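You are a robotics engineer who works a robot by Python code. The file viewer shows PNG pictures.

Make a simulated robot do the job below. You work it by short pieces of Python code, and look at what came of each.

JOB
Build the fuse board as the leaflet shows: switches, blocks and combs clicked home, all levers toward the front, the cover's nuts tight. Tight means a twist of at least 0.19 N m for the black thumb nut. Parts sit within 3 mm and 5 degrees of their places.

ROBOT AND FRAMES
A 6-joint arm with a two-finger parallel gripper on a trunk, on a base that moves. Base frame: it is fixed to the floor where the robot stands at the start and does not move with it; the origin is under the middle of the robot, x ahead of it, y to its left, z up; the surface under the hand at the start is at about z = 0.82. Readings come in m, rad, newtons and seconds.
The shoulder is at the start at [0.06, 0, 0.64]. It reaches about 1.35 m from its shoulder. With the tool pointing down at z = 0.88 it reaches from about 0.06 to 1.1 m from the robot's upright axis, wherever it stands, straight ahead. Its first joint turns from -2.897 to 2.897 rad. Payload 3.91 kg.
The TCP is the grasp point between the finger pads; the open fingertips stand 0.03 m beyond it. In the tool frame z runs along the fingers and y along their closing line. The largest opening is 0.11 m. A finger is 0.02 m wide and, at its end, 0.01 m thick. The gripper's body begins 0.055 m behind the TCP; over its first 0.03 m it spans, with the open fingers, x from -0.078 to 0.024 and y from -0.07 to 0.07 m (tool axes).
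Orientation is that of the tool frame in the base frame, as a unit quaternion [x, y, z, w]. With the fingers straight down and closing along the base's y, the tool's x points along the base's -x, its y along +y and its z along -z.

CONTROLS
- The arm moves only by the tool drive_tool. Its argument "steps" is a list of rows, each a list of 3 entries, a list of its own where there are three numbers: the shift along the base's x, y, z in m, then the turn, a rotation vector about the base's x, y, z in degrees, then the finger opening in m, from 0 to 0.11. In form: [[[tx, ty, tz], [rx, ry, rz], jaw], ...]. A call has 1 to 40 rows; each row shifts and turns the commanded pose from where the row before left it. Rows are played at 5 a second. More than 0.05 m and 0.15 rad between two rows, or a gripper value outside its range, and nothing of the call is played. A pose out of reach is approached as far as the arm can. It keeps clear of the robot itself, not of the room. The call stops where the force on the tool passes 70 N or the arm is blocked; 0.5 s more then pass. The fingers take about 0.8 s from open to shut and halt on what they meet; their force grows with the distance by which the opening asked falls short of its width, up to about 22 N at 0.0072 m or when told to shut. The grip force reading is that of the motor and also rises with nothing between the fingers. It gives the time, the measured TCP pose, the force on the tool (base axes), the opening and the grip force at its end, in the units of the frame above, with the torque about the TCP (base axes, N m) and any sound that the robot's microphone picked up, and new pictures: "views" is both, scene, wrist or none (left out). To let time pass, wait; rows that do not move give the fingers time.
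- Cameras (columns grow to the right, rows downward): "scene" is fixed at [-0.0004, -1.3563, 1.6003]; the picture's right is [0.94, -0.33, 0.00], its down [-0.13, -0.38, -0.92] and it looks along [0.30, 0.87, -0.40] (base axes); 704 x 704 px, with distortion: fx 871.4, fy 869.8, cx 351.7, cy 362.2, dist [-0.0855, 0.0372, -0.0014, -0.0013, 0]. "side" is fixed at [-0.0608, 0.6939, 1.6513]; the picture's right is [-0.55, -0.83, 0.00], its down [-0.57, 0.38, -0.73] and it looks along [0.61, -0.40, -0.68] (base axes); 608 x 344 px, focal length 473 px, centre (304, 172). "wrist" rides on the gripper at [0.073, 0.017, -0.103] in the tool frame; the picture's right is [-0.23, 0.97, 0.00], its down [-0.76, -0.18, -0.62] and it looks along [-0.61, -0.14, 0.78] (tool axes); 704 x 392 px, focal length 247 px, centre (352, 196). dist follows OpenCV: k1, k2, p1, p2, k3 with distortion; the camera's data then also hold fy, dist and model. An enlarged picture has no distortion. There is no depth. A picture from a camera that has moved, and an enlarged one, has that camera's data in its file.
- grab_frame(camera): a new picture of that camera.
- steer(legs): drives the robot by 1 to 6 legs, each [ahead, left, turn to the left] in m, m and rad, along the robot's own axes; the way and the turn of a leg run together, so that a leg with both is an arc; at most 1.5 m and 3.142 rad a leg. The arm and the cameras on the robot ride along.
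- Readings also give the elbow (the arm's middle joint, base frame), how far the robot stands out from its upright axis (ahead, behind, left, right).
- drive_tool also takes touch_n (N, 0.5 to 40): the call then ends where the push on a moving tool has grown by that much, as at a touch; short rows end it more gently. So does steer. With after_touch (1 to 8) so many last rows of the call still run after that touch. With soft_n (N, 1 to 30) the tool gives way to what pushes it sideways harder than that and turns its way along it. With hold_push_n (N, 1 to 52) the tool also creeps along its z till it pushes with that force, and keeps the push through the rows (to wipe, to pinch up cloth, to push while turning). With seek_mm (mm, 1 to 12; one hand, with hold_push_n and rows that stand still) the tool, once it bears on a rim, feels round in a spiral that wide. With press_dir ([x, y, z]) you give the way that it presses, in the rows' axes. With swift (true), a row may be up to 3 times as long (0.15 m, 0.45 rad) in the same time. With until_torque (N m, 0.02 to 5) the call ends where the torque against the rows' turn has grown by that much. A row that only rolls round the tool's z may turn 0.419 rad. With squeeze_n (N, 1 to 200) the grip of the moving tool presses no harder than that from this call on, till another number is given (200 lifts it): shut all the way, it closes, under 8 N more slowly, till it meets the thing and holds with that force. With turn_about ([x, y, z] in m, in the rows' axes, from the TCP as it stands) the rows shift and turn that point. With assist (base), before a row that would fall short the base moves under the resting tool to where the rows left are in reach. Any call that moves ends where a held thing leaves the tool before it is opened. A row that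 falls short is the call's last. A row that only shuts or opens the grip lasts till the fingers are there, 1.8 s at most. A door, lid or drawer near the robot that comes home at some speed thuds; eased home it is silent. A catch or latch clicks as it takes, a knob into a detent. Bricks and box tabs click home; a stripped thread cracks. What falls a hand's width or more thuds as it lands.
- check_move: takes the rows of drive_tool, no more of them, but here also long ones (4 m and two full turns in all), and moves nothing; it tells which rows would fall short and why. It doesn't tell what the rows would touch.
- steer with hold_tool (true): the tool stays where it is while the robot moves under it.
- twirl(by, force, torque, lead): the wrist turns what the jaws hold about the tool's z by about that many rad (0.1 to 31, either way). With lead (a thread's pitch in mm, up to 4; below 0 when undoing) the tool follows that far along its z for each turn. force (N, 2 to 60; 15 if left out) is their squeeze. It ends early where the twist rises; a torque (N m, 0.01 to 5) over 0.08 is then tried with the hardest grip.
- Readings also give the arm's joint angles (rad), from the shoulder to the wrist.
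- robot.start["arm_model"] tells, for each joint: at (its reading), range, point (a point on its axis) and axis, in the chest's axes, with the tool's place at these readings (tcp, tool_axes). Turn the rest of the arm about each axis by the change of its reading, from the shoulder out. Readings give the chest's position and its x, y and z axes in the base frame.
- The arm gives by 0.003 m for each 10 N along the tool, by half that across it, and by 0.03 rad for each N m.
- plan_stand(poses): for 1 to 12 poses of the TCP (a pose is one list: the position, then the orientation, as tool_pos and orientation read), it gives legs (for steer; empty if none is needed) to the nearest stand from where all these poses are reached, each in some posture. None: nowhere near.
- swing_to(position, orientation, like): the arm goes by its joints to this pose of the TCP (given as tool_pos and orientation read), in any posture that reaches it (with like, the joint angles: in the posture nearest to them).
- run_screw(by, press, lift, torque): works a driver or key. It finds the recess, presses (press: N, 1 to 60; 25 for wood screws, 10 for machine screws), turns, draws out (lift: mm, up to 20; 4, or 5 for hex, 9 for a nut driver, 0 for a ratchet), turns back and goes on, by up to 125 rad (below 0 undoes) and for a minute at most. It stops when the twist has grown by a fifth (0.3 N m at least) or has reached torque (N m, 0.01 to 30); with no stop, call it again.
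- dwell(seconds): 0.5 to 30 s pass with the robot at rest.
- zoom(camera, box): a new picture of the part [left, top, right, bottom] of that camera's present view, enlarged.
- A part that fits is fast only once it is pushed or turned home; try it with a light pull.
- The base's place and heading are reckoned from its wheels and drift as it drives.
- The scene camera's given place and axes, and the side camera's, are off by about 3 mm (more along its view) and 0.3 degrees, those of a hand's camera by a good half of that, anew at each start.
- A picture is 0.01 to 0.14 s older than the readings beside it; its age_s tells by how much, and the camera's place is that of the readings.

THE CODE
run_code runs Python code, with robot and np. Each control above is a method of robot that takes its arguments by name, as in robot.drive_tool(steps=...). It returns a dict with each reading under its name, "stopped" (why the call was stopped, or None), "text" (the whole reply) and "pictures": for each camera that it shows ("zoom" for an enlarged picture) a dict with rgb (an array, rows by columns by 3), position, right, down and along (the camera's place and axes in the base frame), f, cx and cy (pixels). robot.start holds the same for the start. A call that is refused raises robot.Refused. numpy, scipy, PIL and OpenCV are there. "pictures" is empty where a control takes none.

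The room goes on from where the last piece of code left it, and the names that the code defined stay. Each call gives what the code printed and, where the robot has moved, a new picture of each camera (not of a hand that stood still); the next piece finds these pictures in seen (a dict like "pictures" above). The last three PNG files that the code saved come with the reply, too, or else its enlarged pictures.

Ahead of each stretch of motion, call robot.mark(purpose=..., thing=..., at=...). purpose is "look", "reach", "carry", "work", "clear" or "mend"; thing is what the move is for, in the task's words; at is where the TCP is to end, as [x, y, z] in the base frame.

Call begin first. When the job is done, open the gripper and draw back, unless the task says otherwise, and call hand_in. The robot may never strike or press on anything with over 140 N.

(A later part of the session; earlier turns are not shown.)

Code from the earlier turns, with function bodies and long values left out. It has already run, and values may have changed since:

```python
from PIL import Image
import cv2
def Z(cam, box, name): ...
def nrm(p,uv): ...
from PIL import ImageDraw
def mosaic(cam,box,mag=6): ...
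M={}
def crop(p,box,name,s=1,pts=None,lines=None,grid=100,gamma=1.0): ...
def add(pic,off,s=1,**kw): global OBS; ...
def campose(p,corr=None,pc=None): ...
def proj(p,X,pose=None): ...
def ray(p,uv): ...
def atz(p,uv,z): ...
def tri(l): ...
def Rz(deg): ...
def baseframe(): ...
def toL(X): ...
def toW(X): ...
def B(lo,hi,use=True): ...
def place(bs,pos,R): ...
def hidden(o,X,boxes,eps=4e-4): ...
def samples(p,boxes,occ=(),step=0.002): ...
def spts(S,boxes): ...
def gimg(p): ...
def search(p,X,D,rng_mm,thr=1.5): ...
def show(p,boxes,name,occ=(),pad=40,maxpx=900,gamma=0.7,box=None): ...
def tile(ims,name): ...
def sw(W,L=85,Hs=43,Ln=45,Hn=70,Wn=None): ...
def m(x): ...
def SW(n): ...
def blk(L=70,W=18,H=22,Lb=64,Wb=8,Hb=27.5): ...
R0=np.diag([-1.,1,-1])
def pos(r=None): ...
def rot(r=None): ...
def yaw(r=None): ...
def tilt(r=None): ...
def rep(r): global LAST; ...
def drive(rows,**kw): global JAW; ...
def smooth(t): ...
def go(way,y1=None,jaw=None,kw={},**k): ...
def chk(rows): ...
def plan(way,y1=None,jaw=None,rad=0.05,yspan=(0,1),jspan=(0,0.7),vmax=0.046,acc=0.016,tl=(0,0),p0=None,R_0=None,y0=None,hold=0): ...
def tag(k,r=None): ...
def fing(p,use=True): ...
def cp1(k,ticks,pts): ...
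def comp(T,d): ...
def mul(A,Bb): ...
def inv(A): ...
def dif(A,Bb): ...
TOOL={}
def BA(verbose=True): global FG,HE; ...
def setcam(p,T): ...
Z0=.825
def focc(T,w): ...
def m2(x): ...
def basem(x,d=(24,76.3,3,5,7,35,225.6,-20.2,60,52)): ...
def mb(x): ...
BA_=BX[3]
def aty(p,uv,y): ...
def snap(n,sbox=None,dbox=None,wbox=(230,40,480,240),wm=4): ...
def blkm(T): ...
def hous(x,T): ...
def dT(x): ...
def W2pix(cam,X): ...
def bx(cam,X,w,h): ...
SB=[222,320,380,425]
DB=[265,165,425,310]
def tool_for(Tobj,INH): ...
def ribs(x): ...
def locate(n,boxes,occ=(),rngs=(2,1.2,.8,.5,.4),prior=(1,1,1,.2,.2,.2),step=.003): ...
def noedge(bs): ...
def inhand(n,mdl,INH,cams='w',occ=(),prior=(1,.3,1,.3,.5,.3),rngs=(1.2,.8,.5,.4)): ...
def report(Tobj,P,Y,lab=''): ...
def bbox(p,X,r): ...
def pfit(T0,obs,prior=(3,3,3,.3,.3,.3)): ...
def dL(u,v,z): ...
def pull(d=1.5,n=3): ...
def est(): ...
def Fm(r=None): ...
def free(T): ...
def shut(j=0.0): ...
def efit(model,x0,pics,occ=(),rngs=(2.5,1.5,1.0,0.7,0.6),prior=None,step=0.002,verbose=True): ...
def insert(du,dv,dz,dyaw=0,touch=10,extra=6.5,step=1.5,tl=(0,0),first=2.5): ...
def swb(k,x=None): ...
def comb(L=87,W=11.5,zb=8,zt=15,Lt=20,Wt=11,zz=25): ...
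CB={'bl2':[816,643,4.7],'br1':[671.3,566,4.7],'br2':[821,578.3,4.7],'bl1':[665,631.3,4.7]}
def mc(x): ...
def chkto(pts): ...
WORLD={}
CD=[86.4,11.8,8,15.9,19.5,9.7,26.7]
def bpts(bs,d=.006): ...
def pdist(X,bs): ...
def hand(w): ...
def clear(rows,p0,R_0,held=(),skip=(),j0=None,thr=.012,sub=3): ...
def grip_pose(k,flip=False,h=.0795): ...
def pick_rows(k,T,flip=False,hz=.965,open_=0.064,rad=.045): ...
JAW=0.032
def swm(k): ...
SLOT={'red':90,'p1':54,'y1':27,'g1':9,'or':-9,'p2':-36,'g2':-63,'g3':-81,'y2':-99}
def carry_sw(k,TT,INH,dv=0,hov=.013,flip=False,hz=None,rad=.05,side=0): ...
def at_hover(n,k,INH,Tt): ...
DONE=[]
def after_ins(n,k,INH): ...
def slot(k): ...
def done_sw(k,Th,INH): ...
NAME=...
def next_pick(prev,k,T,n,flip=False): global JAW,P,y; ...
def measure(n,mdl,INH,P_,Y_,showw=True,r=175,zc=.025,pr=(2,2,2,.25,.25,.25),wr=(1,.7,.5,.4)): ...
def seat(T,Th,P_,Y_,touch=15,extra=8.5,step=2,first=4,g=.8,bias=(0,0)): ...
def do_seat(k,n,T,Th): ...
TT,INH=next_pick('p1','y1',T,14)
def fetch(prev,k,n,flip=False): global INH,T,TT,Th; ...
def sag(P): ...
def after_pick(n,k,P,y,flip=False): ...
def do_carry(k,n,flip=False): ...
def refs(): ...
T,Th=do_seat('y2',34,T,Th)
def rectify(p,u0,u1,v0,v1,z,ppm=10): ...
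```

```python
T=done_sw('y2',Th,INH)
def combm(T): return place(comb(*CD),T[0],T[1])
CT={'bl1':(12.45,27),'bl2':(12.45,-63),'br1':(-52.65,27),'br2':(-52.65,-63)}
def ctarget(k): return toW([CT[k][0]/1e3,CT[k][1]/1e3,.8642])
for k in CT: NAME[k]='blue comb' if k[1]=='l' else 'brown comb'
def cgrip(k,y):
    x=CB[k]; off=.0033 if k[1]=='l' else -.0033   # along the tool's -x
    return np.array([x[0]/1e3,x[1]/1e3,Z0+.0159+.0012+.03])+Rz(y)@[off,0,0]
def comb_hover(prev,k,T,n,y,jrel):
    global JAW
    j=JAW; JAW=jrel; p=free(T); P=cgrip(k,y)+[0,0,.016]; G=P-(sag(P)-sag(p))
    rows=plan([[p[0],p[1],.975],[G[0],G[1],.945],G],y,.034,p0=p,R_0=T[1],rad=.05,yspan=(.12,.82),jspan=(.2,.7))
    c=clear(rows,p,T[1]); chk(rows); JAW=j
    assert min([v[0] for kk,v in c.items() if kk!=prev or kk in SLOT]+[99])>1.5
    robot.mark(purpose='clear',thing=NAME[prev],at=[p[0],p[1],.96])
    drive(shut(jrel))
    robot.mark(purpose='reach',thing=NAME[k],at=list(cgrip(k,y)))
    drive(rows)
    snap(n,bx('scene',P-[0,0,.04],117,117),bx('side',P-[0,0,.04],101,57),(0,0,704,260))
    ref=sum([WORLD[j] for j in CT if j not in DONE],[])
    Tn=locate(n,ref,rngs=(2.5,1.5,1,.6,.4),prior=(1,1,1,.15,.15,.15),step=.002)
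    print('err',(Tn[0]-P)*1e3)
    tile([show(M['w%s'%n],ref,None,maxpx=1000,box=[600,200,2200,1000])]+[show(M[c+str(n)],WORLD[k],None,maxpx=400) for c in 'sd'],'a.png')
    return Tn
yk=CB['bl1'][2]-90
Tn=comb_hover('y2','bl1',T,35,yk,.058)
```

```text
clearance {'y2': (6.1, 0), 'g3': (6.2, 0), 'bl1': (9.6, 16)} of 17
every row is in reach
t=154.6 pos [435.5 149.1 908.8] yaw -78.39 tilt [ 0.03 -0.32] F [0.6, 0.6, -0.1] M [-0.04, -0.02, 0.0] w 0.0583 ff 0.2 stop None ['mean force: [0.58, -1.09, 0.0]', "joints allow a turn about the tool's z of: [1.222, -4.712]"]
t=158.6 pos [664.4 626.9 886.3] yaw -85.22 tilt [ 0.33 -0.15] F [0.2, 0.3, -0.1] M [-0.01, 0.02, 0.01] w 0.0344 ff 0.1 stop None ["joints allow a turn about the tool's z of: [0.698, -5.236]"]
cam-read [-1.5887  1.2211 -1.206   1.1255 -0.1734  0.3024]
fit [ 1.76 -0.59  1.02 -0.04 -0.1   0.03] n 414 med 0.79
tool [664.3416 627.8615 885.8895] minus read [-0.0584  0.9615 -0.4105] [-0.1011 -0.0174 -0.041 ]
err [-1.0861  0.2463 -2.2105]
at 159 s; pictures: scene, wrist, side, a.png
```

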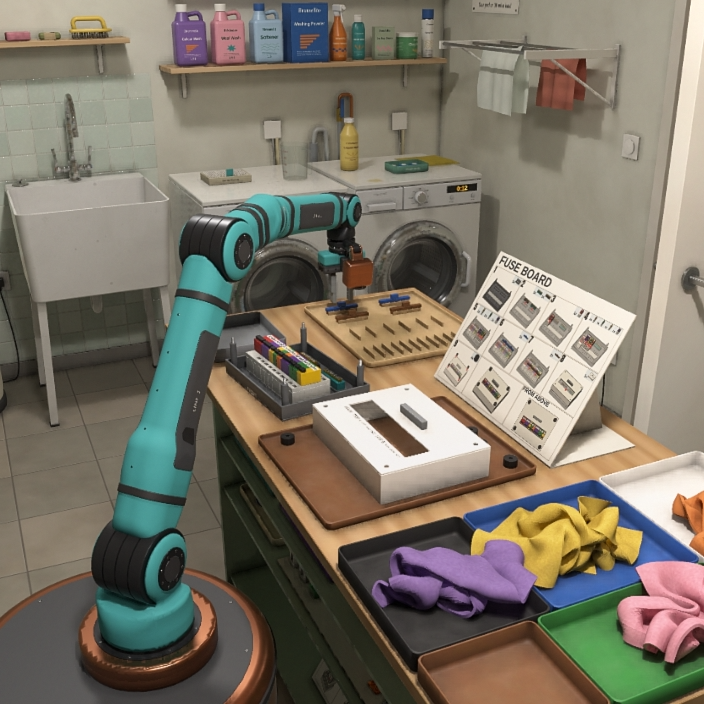

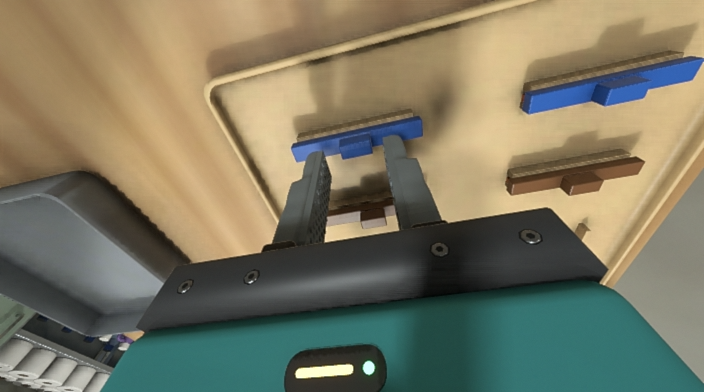

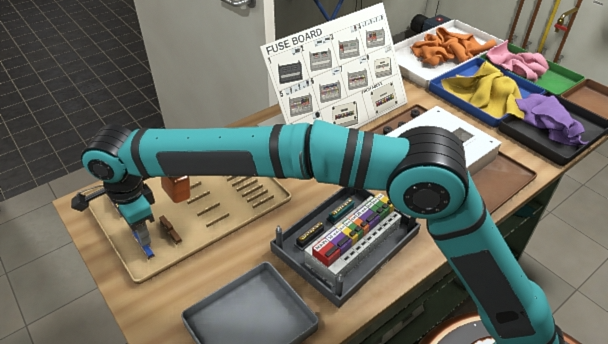

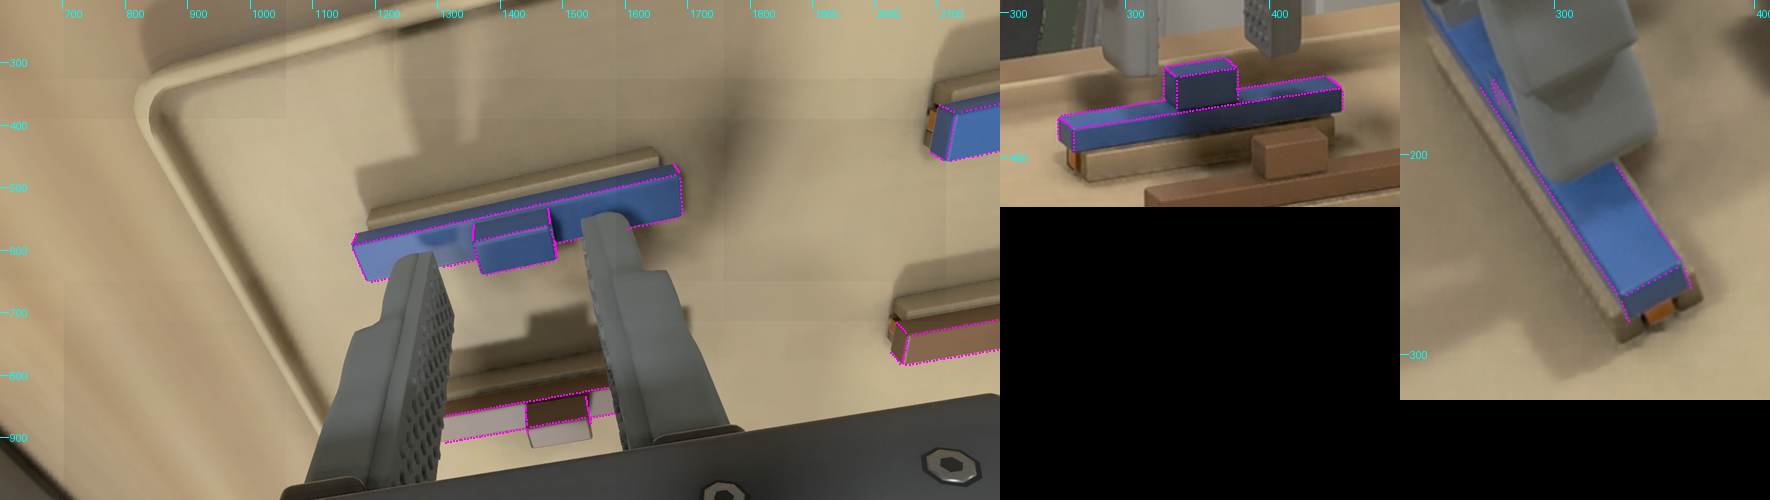

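```python
def comb_grip(k,Tn,y,n):
    P=cgrip(k,y)
    rows=plan([P],y,p0=Tn[0],R_0=Tn[1],acc=.008,yspan=(0,.7))
    drive(rows+shut())
    snap(n,bx('scene',P-[0,0,.04],117,117),bx('side',P-[0,0,.04],101,57),(130,0,580,260)); n=str(n)
    x=CB[k]; Tk=(np.array([x[0]/1e3,x[1]/1e3,Z0]),Rz(x[2]))
    RI=R0.T@Rz(90 if abs(x[2]-90-y)<10 else -90)
    I0=mul(inv((P,Rz(y)@R0)),Tk); I0=(np.array([I0[0][0],0,I0[0][2]]),RI)
    I=inhand(n,combm,I0,'w',prior=(.3,1,1,.3,.3,.5),rngs=(2,1.2,.8,.5,.4))
    Tk=(np.r_[mul(TOOL[n],I)[0][:2],Z0],Tk[1])
    x=efit(lambda x:combm(comp(Tk,dT(x))),np.zeros(6),[M['s'+n],M['d'+n]],noedge(sum([WORLD[j] for j in CT if j!=k],[])),rngs=(2,1.2,.7,.5),prior=[1,1,.3,.2,.2,.5])
    Tk2=comp(Tk,dT(x)); T=(Tk2[0]-rot()@I[0],rot()); print('inhand',I[0]*1e3,'tool',T[0]*1e3,'err',(T[0]-P)*1e3,'vs read',(T[0]-TOOL[n][0])*1e3)
    tile([show(M['w'+n],combm(mul(TOOL[n],I)),None,maxpx=800)]+[show(M[c+n],combm(Tk2),None,maxpx=450) for c in 'sd'],'c.png')
    return T,I
TT,INH=comb_grip('bl1',Tn,yk,36)
```

```text
t=160.6 pos [665.7 626.3 873.5] yaw -85.70 tilt [-0.25  0.07] F [0.2, 0.7, -1.0] M [-0.02, 0.02, -0.05] w 0.0192 ff 22.3 stop None ["joints allow a turn about the tool's z of: [0.698, -5.236]"]
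cam-read [-0.8525  0.2549 -0.3587  0.4806 -0.1236 -0.0129]
fit [ 0.12  0.24 -0.08  0.08  0.09  0.16] n 94 med 0.32
fit [-1.22  0.92  0.33 -0.01  0.03  0.19] n 121 med 0.72
inhand [ 3.5371  0.1223 47.1772] tool [664.5614 626.6974 872.5257] err [-0.8663 -0.9177  0.4257] vs read [-1.2978  0.8121 -1.1552]
at 161 s; pictures: scene, wrist, side, c.png
```

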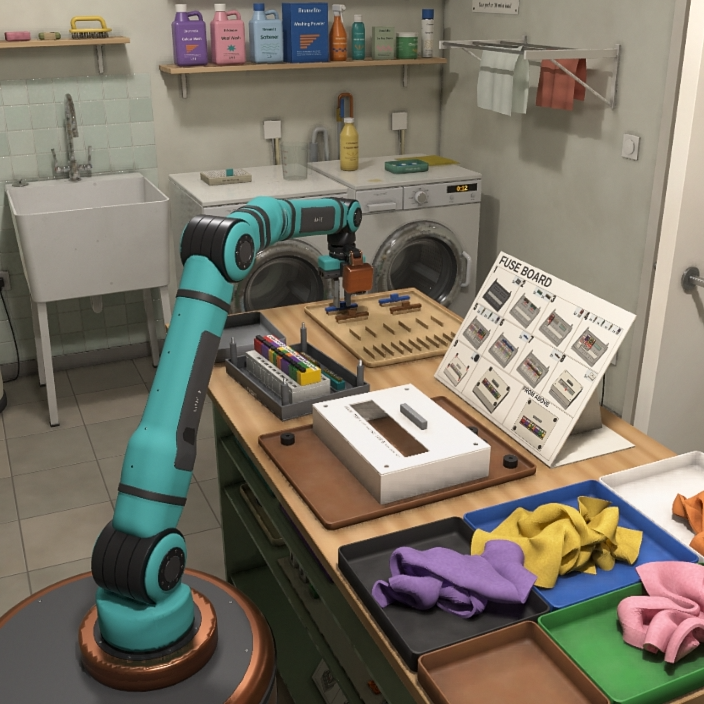

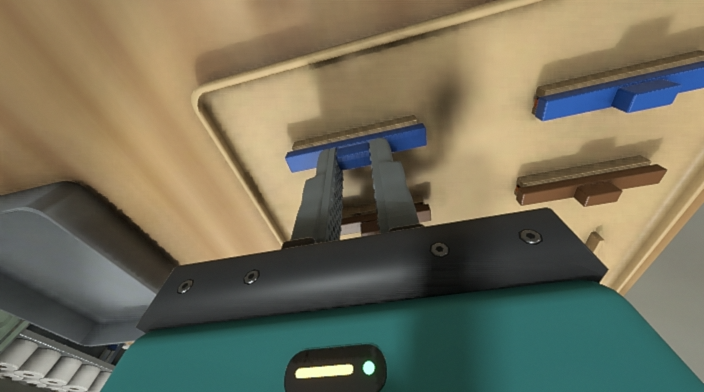

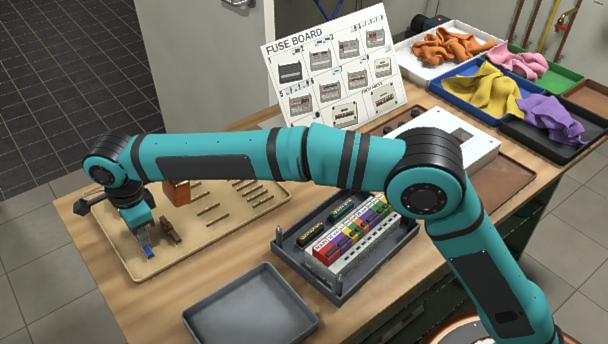

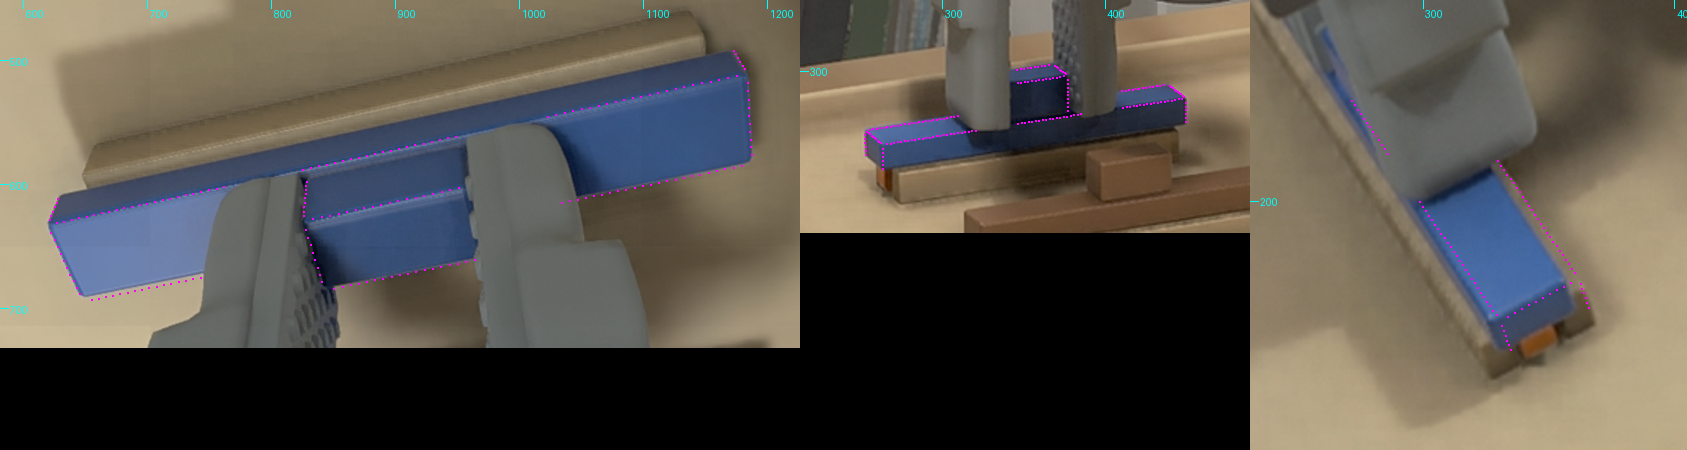

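```python
def comb_carry(k,TT,INH,n,y=None):
    y=BA_ if y is None else y
    Yc=np.degrees(np.arctan2(*(Rz(y)@R0@INH[1])[[1,0],0])); Yc=BA_+90*round((Yc-BA_)/90)
    du=2.5 if k[1]=='l' else -2.5
    P=ctarget(k)+dL(du,0,14.5)-Rz(y)@R0@INH[0]
    p=TT[0]; G=P-(sag(P)-sag(p)); top=G+dL(du*2,0,0)
    rows=plan([[p[0],p[1],.965],[top[0],top[1],.98],G],y,p0=p,rad=[.05,.03],yspan=(.15,.75))
    c=clear([[a,b,.0195] for a,b,j in rows],p,rot(),held=combm(INH),skip=[k],j0=.0195); chk(rows)
    assert min([v[0] for v in c.values()]+[99])>2.5
    robot.mark(purpose='carry',thing=NAME[k],at=list(P-dL(du,0,14.5)))
    drive(rows)
    return Yc
TT=(TT[0]+[.0008,.0008,0],TT[1])
Yc=comb_carry('bl1',TT,INH,37); print(Yc)
snap(37,SB,DB,(0,0,704,260))
Th=mul(TOOL['37'],INH)
T=locate(37,refs(),noedge(combm(Th)),rngs=(1.5,1,.7,.5,.4)); Th=mul(T,INH); report(Th,ctarget('bl1'),Yc)
show(M['w37'],refs()+combm(Th),'a.png',maxpx=1300,box=[900,300,1900,950])
tile([show(M[c+'37'],refs()+combm(Th),None,maxpx=800,box=bbox(M[c+'37'],Th[0]+[0,0,.01],130),gamma=.6) for c in 'sd'],'b.png')
```

```text
clearance {'red': (6.9, 19), 'p2': (7.8, 19), 'g1': (6.3, 19), 'or': (7.0, 19), 'y1': (6.4, 19), 'p1': (6.3, 19)} of 20
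every row is in reach
t=165.2 pos [449.2 280.4 929.4] yaw 11.71 tilt [-0.04  0.34] F [-0.2, 0.1, -0.7] M [0.0, 0.01, -0.03] w 0.0192 ff 21.3 stop None ["joints allow a turn about the tool's z of: [2.443, -3.316]"]
101.66169022596502
cam-read [-1.1854 -0.4073 -1.0021  1.0555 -1.3897  1.8379]
fit [-1.34  0.56  1.27  0.02  0.03  0.13] n 1295 med 0.42
tool [451.0145 281.141  928.6177] minus read [ 1.8145  0.741  -0.7823] [-0.0515 -0.019  -0.1798]
 off(u,v,z) [ 5.22 -1.07 17.26] rot [-0.11  0.42  0.02]
at 165 s; pictures: scene, wrist, side, a.png, b.png
```

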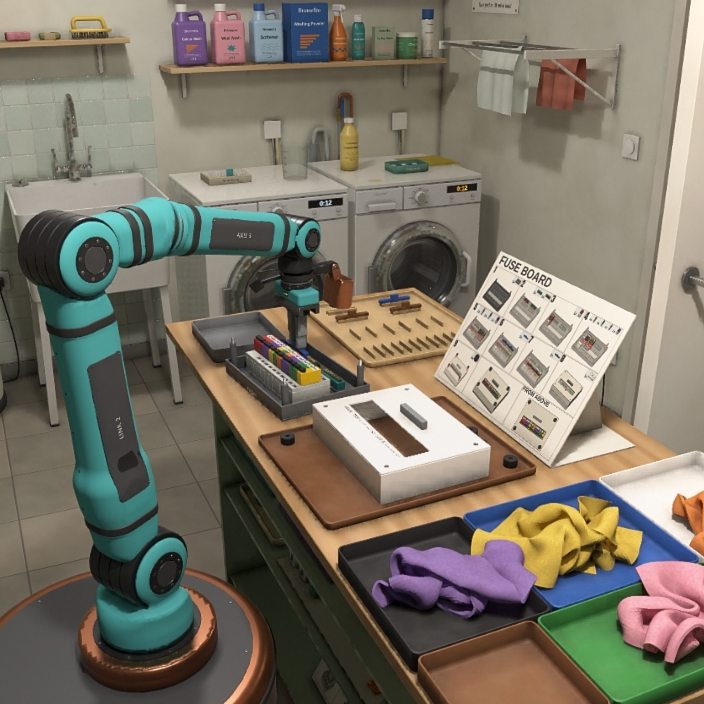

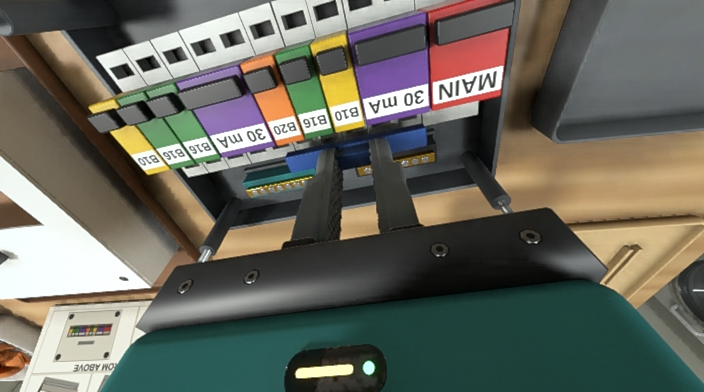

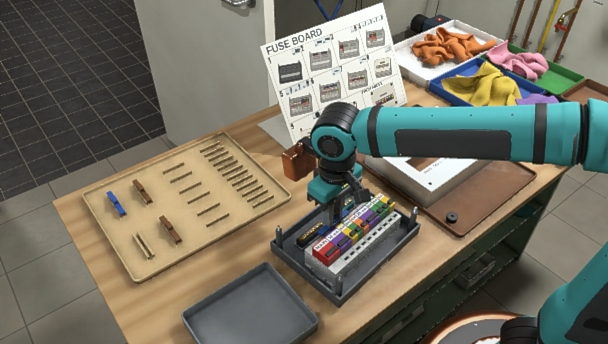

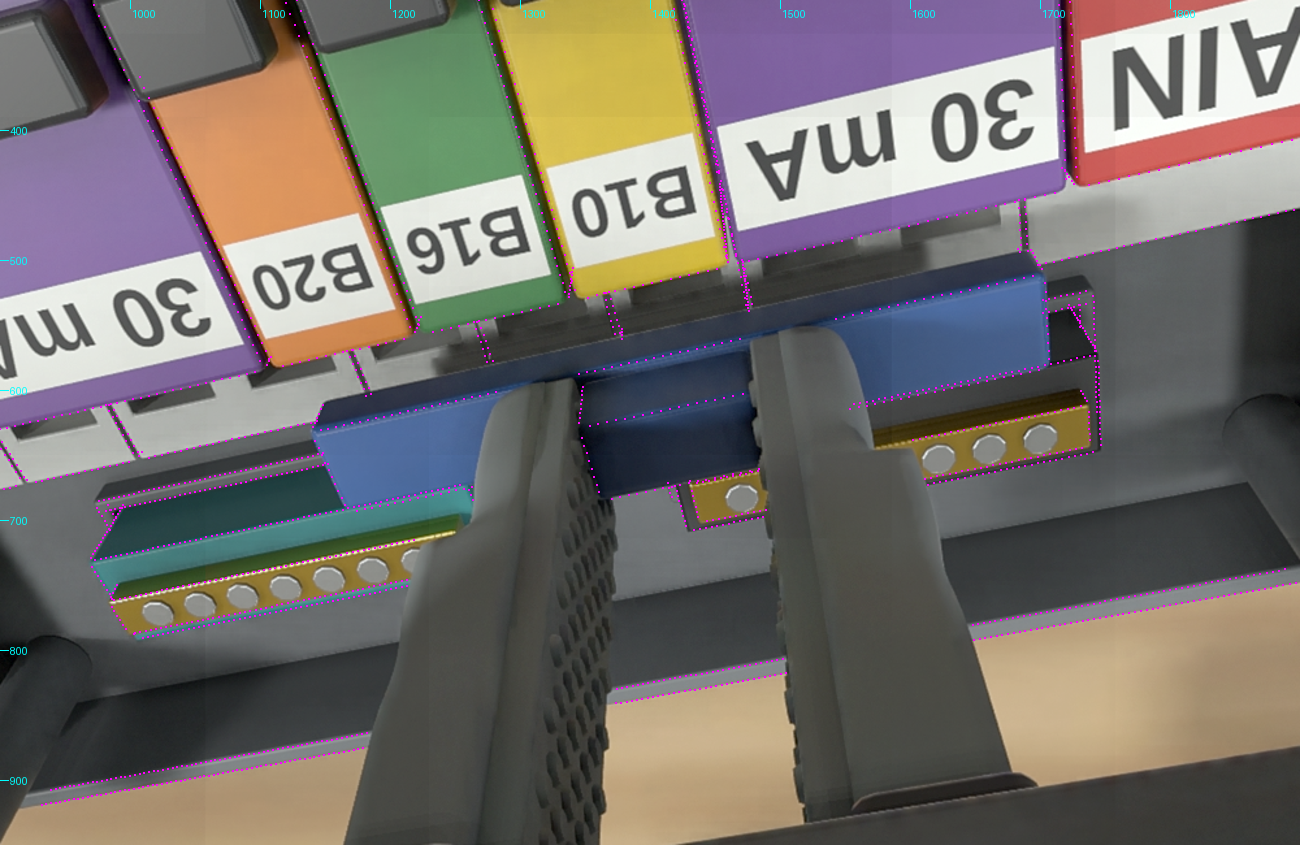

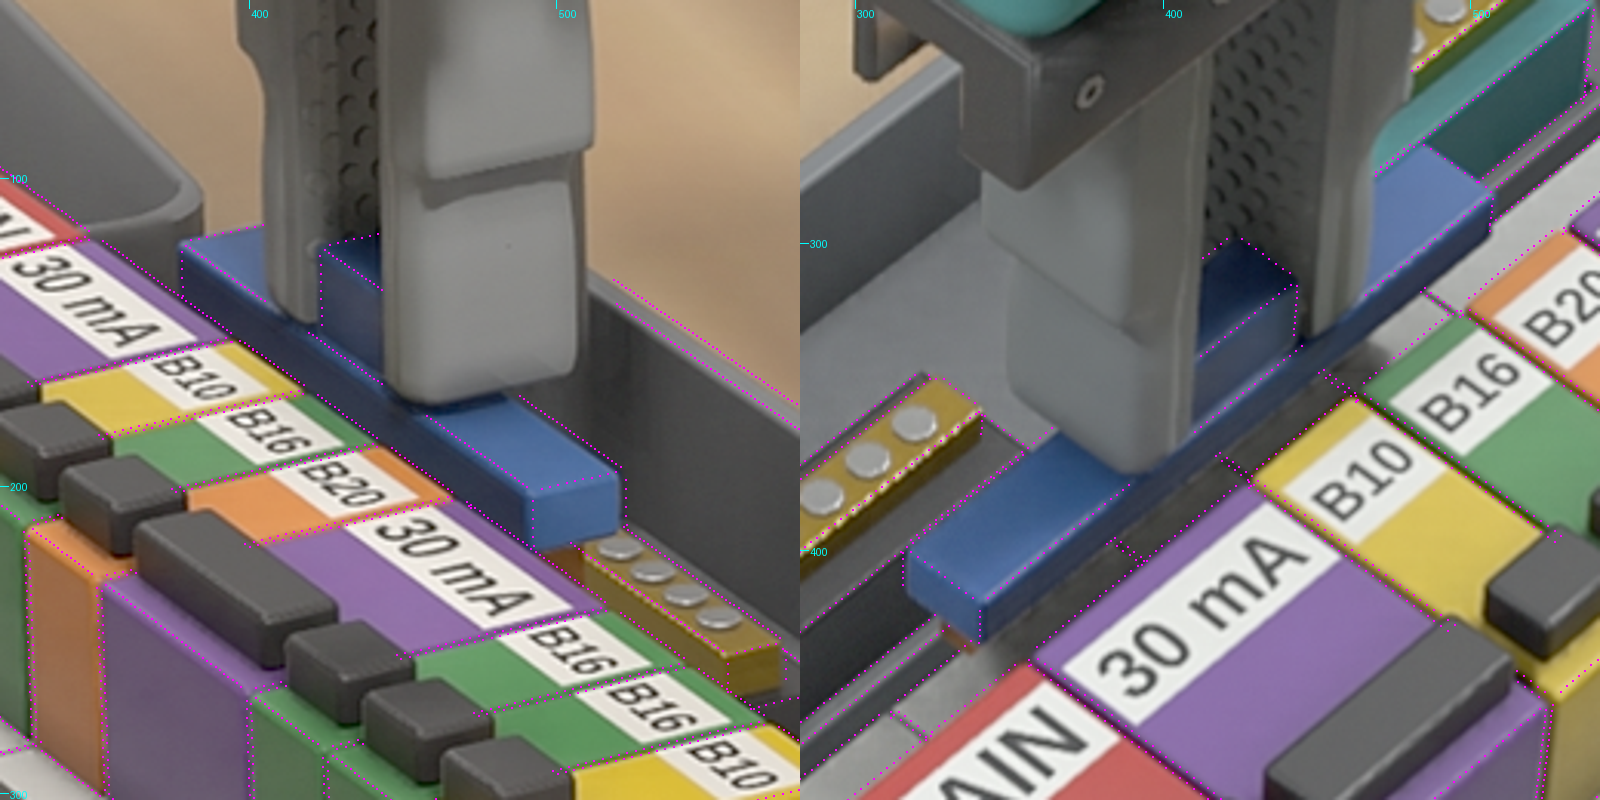

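```python
def comb(L=87,W=11.5,zb=8,zt=15,Lt=20,Wt=11,zz=25): return [B([-L/2,-W/2,zb],[L/2,W/2,zt],True),B([-Lt/2,-Wt/2,zt],[Lt/2,Wt/2,zz],'top')]
def mm(x):
    Tq=comp(Th,dT(x[:6])); return place(comb(x[6],x[7],8,x[8],x[9],x[10],x[11]),Tq[0],Tq[1])
for s0 in [(0,0,0),(0,.7,0),(0,.7,-.5),(0,0,.5)]:
    x=efit(mm,list(s0)+[0,0,0,86.4,11.5,15.9,19.5,9.7,26.7],[M[c+'37'] for c in 'wsd'],noedge(refs()),rngs=(1.2,.8,.6,.5,.4),prior=[1,1,1,.5,.3,.3]+[1]*6,step=.001)
    report(comp(Th,dT(x[:6])),ctarget('bl1'),Yc)
show(M['w37'],mm(x),'a.png',maxpx=1300,box=[1100,450,1750,750])
tile([show(M[c+'37'],mm(x),None,occ=noedge(refs()),maxpx=800,box=bbox(M[c+'37'],Th[0]+[0,0,.01],110),gamma=.6) for c in 'sd'],'b.png')
```

```text
fit [-0.2   0.03  0.23 -0.3  -0.01 -0.13 86.86 11.72 14.96 19.75  9.3  26.78] n 767 med 0.44
 off(u,v,z) [ 5.19 -1.27 17.5 ] rot [-0.1   0.12 -0.11]
fit [-0.18  0.06  0.26 -0.4  -0.03 -0.1  86.88 11.67 14.98 19.88  9.85 26.38] n 785 med 0.41
 off(u,v,z) [ 5.16 -1.25 17.52] rot [-0.07  0.02 -0.08]
fit [-0.12  0.07  0.28 -0.48 -0.06 -0.09 86.91 11.64 15.   19.98  9.87 26.44] n 802 med 0.41
 off(u,v,z) [ 5.16 -1.19 17.54] rot [-0.05 -0.06 -0.07]
fit [-0.21  0.05  0.24 -0.25 -0.   -0.13 86.85 11.73 14.95 19.9   9.33 26.72] n 798 med 0.44
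 off(u,v,z) [ 5.18 -1.28 17.5 ] rot [-0.1   0.17 -0.11]
at 165 s; pictures: a.png, b.png
```

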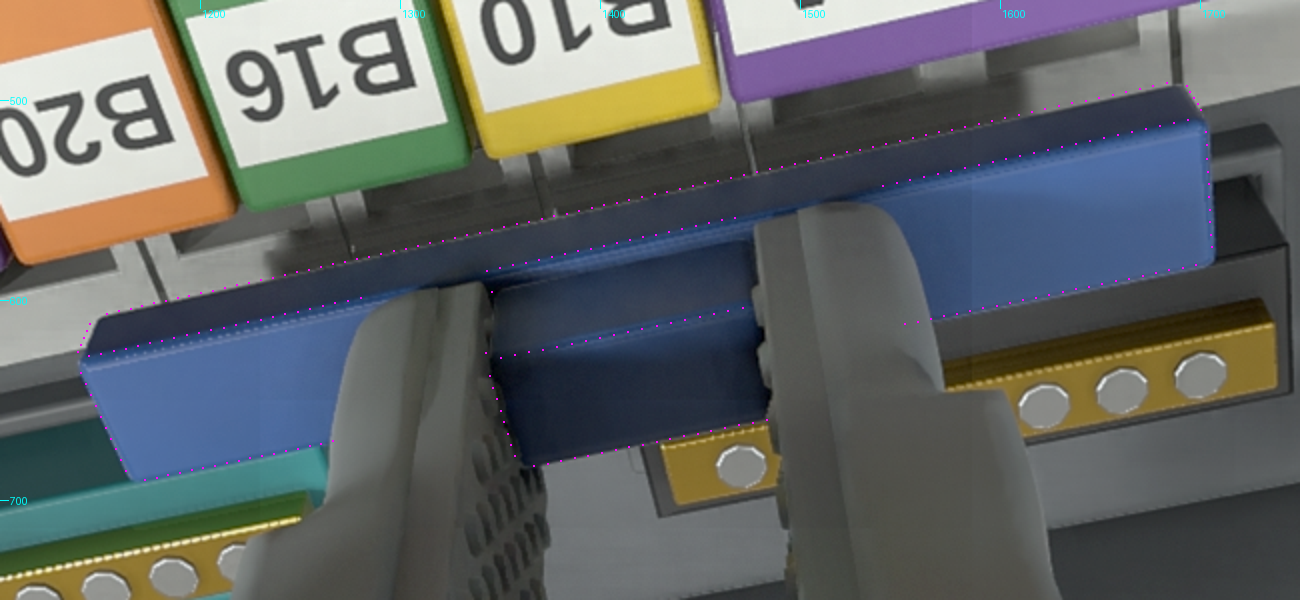

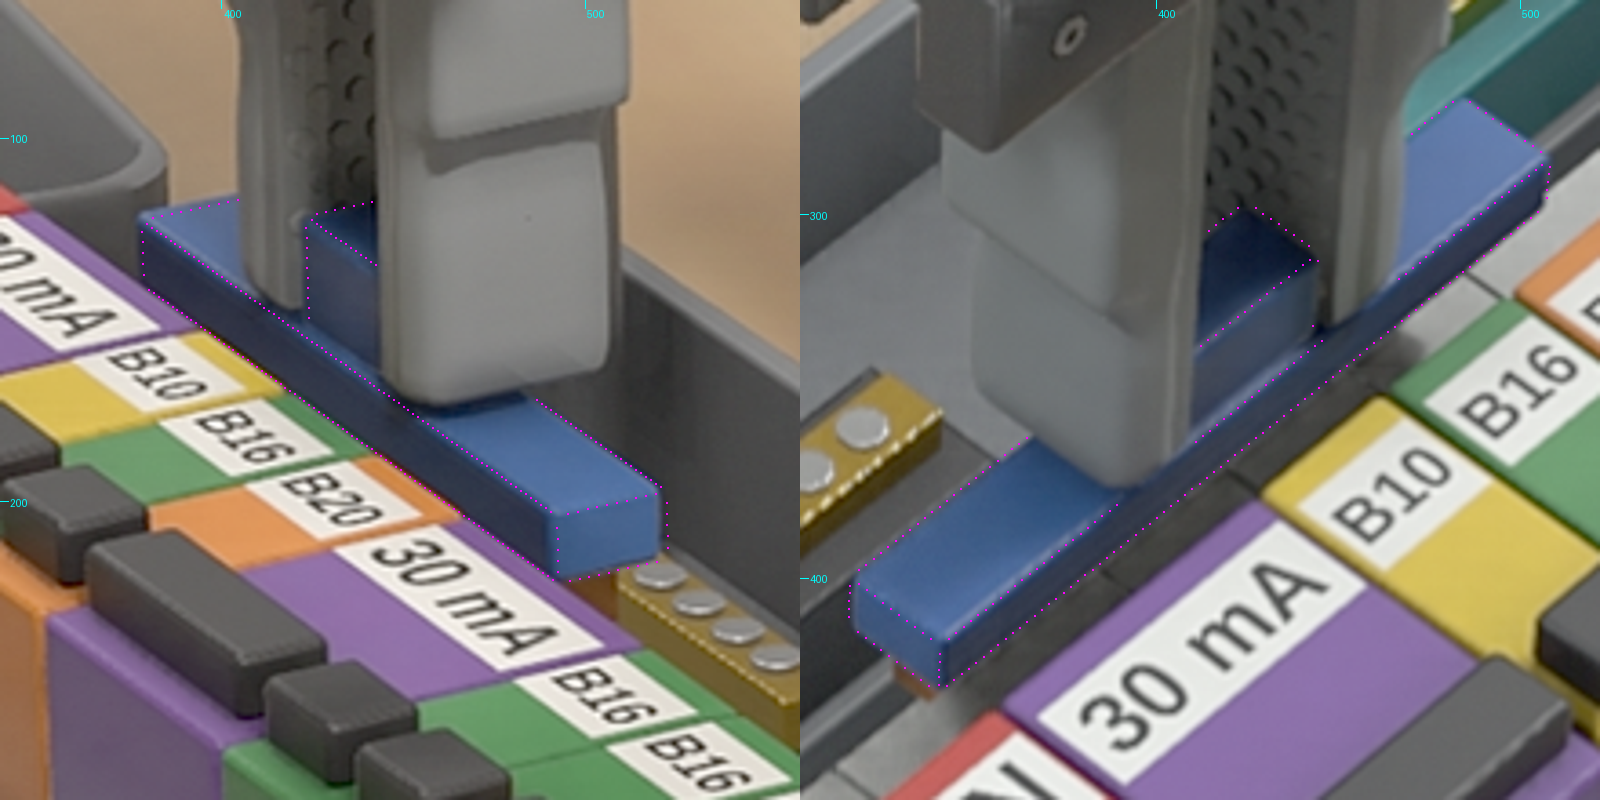

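```python
CD=[86.9,11.7,8,15.0,19.9,9.7,26.5]
Th=comp(Th,dT(x[:6])); INH=mul(inv(T),Th)
robot.mark(purpose='work',thing='blue comb',at=list(T[0]+ctarget('bl1')-Th[0]))
r=seat(T,Th,ctarget('bl1'),Yc,touch=12,extra=7,step=2,first=5,g=0,bias=(.15,0))
if 'snap' in r['text'] or 'click' in r['text']: pull(1.3)
def comb_after(n,k,Yc):
    snap(n,SB,DB,(0,0,704,260)); n=str(n)
    Th=mul(TOOL[n],INH)
    T=locate(n,refs(),noedge(combm(Th)),rngs=(1.5,1,.7,.5,.4)); Th=mul(T,INH); report(Th,ctarget(k),Yc,'nom')
    I=inhand(n,combm,INH,'wsd',occ=noedge(refs()),prior=(1,1,1,.5,.3,.3)); Th=mul(T,I); report(Th,ctarget(k),Yc,'all')
    show(M['w'+n],refs()+combm(Th),'a.png',maxpx=1000,box=[1000,350,1850,850])
    tile([show(M[c+n],refs()+combm(Th),None,maxpx=600,box=bbox(M[c+n],Th[0]+[0,0,.01],130),gamma=.6) for c in 'sd'],'b.png')
    return T,Th
T,Th=comb_after(38,'bl1',Yc)
```

```text
shift [ -5.1792   1.2759 -17.5036] turn [0. 0. 0.]
t=168.0 pos [445.1 281.7 912.7] yaw 11.71 tilt [ 0. -0.] F [3.3, 4.9, 0.3] M [0.02, -0.05, 0.01] w 0.0192 ff 22.1 stop stopped in row 12: the force on the tool changed by as much as was asked; the commanded pose now lies on the row's line, as far along as the tool got ["joints allow a turn about the tool's z of: [2.443, -3.316]", 'heard: snap', "stopped in row 12: the force on the tool changed by as much as was asked; the commanded pose now lies on the row's line, as far along as the tool got"]
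t=168.9 pos [445.1 281.8 912.7] yaw 11.71 tilt [-0.11 -0.01] F [5.7, 1.2, -4.6] M [0.14, -0.29, 0.0] w 0.0192 ff 22.1 stop None ['mean force: [6.18, 2.61, -4.03]', "joints allow a turn about the tool's z of: [2.443, -3.316]"]
rise 0.0 {'mean force': [6.18, 2.61, -4.03]}
cam-read [ 0.5908 -1.3302  0.1201 -0.8611 -0.863   1.9114]
fit [-0.65  0.01  1.23 -0.03  0.06  0.08] n 1351 med 0.42
tool [445.5831 281.233  911.4144] minus read [ 0.4831 -0.567  -1.2856] [ 0.0422  0.042  -0.1303]
nom off(u,v,z) [ 0.12 -0.13  0.28] rot [-0.15 -0.12 -0.06]
fit [ 0.48  0.15  0.52 -0.17  0.05  0.04] n 85 med 0.97
all off(u,v,z) [-0.03  0.35  0.8 ] rot [-0.2  -0.29 -0.02]
at 169 s; pictures: scene, wrist, side, a.png, b.png
```

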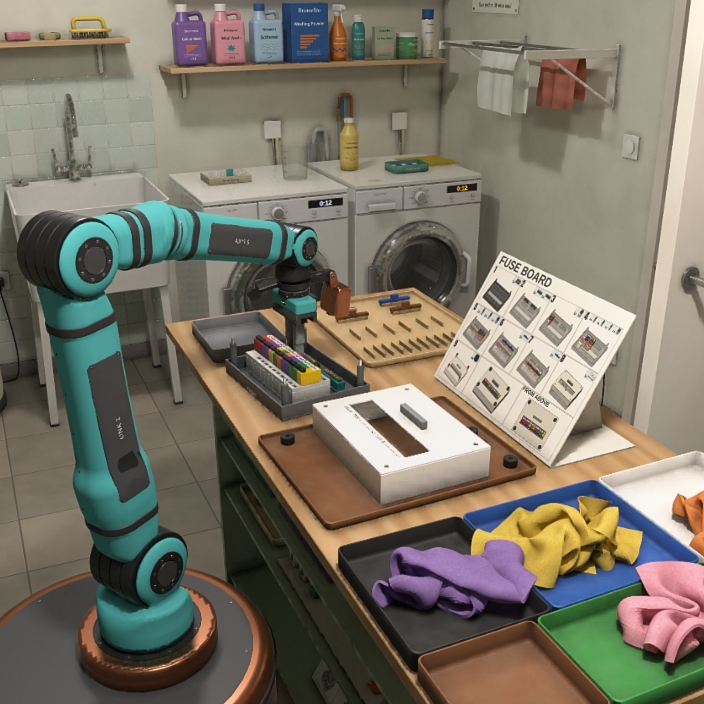

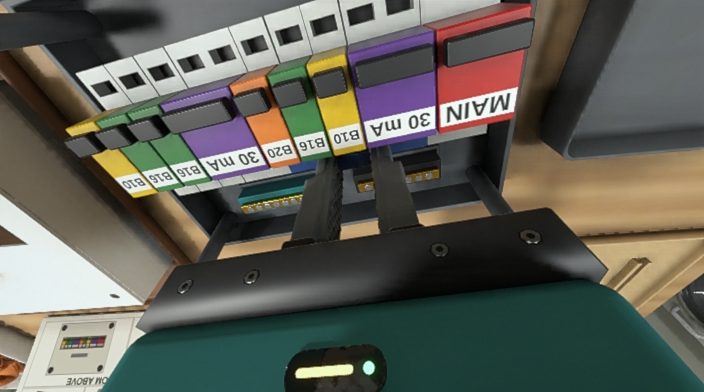

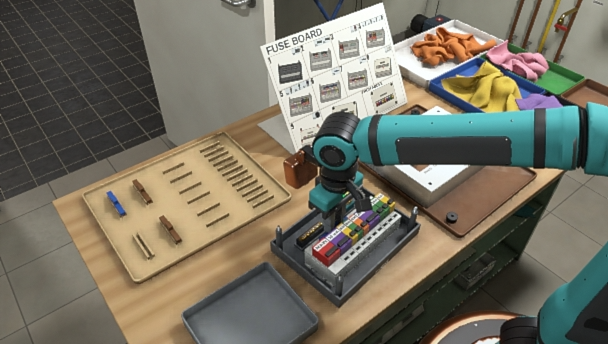

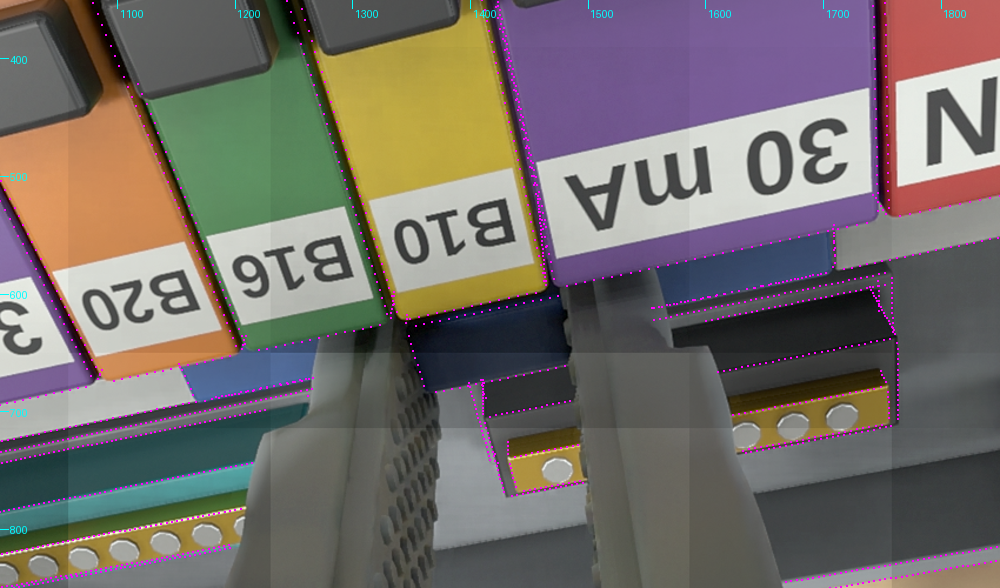

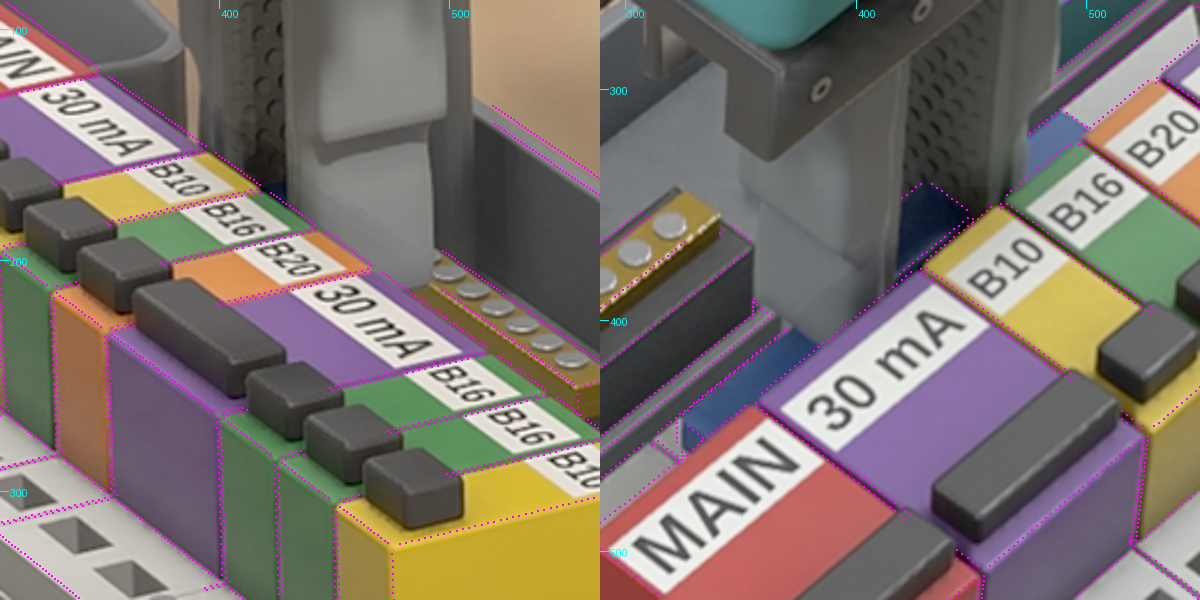

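```python
ZC=Z0+.0007
def done_comb(k,Yc):
    WORLD[k]=combm((ctarget(k)+[0,0,.0003],Rz(Yc))); DONE.append(k)
done_comb('bl1',Yc)
for k in ['bl2','br1','br2']: WORLD[k]=combm((np.array([CB[k][0]/1e3,CB[k][1]/1e3,ZC]),Rz(CB[k][2])))
def comb_hover(prev,k,T,n,y,jrel=.032):
    global JAW
    j=JAW; JAW=jrel; p=free(T); P=cgrip(k,y)+[0,0,.017]; G=P-(sag(P)-sag(p))
    q=p+dL(7 if prev[1]=='l' else -7,0,0)
    rows=plan([[q[0],q[1],.985],[G[0],G[1],.935],G],y,.032,p0=p,R_0=T[1],rad=[.035,.04],yspan=(.15,.82),jspan=(.2,.7))
    c=clear(rows,p,T[1]); chk(rows); JAW=j
    assert min([v[0] for kk,v in c.items() if kk!=prev]+[99])>1.5
    robot.mark(purpose='clear',thing=NAME[prev],at=[q[0],q[1],.96])
    drive(shut(jrel))
    robot.mark(purpose='reach',thing=NAME[k],at=list(cgrip(k,y)))
    drive(rows)
    snap(n,bx('scene',P-[0,0,.04],117,117),bx('side',P-[0,0,.04],101,57),(0,0,704,260))
    ref=sum([WORLD[j] for j in CT if j not in DONE],[])
    Tn=locate(n,ref,rngs=(2.5,1.5,1,.6,.4),prior=(1,1,1,.15,.15,.15),step=.002)
    print('err',(Tn[0]-P)*1e3)
    tile([show(M['w%s'%n],ref,None,maxpx=1000,box=[600,200,2200,1000])]+[show(M[c+str(n)],WORLD[k],None,maxpx=400) for c in 'sd'],'a.png')
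    return Tn
yk=CB['bl2'][2]+90
Tn=comb_hover('bl1','bl2',T,39,yk)
```

```text
clearance {'g1': (3.0, 0), 'or': (3.3, 0), 'y1': (8.0, 0), 'p1': (3.1, 0), 'bl1': (5.5, 0), 'bl2': (9.1, 18)} of 19
every row is in reach
t=170.8 pos [444.8 281.9 912.6] yaw 11.59 tilt [-0.11 -0.01] F [-0.3, -0.4, -0.5] M [0.04, 0.0, -0.03] w 0.0319 ff 0.2 stop None ['mean force: [0.77, -0.13, -0.02]', "joints allow a turn about the tool's z of: [2.443, -3.316]"]
t=176.1 pos [795.6 638.9 931.6] yaw 95.11 tilt [-0.23 -0.25] F [0.1, 0.4, 0.3] M [0.03, -0.02, -0.01] w 0.0319 ff 0.0 stop stopped in row 19: the arm was blocked; the commanded pose is now the measured one ["joints allow a turn about the tool's z of: [3.84, -1.92]", 'the upper arm leant on something, up to 123 N', 'hardest press of base, trunk or arm so far: 81 N', 'stops so far: 1', 'stopped in row 19: the arm was blocked; the commanded pose is now the measured one']
cam-read [ 1.6155  0.0484 -0.5776  1.6475  0.0884  1.331 ]
fit [-2.08 -0.65 -0.03 -0.04 -0.07  0.05] n 355 med 0.36
tool [796.105  640.2284 931.9175] minus read [0.505  1.3284 0.3175] [ 0.0714 -0.0036 -0.0851]
err [-18.3198  -6.0976  42.8175]
at 176 s; hardest press of base, trunk or arm so far: 81 N; pictures: scene, wrist, side, a.png
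```

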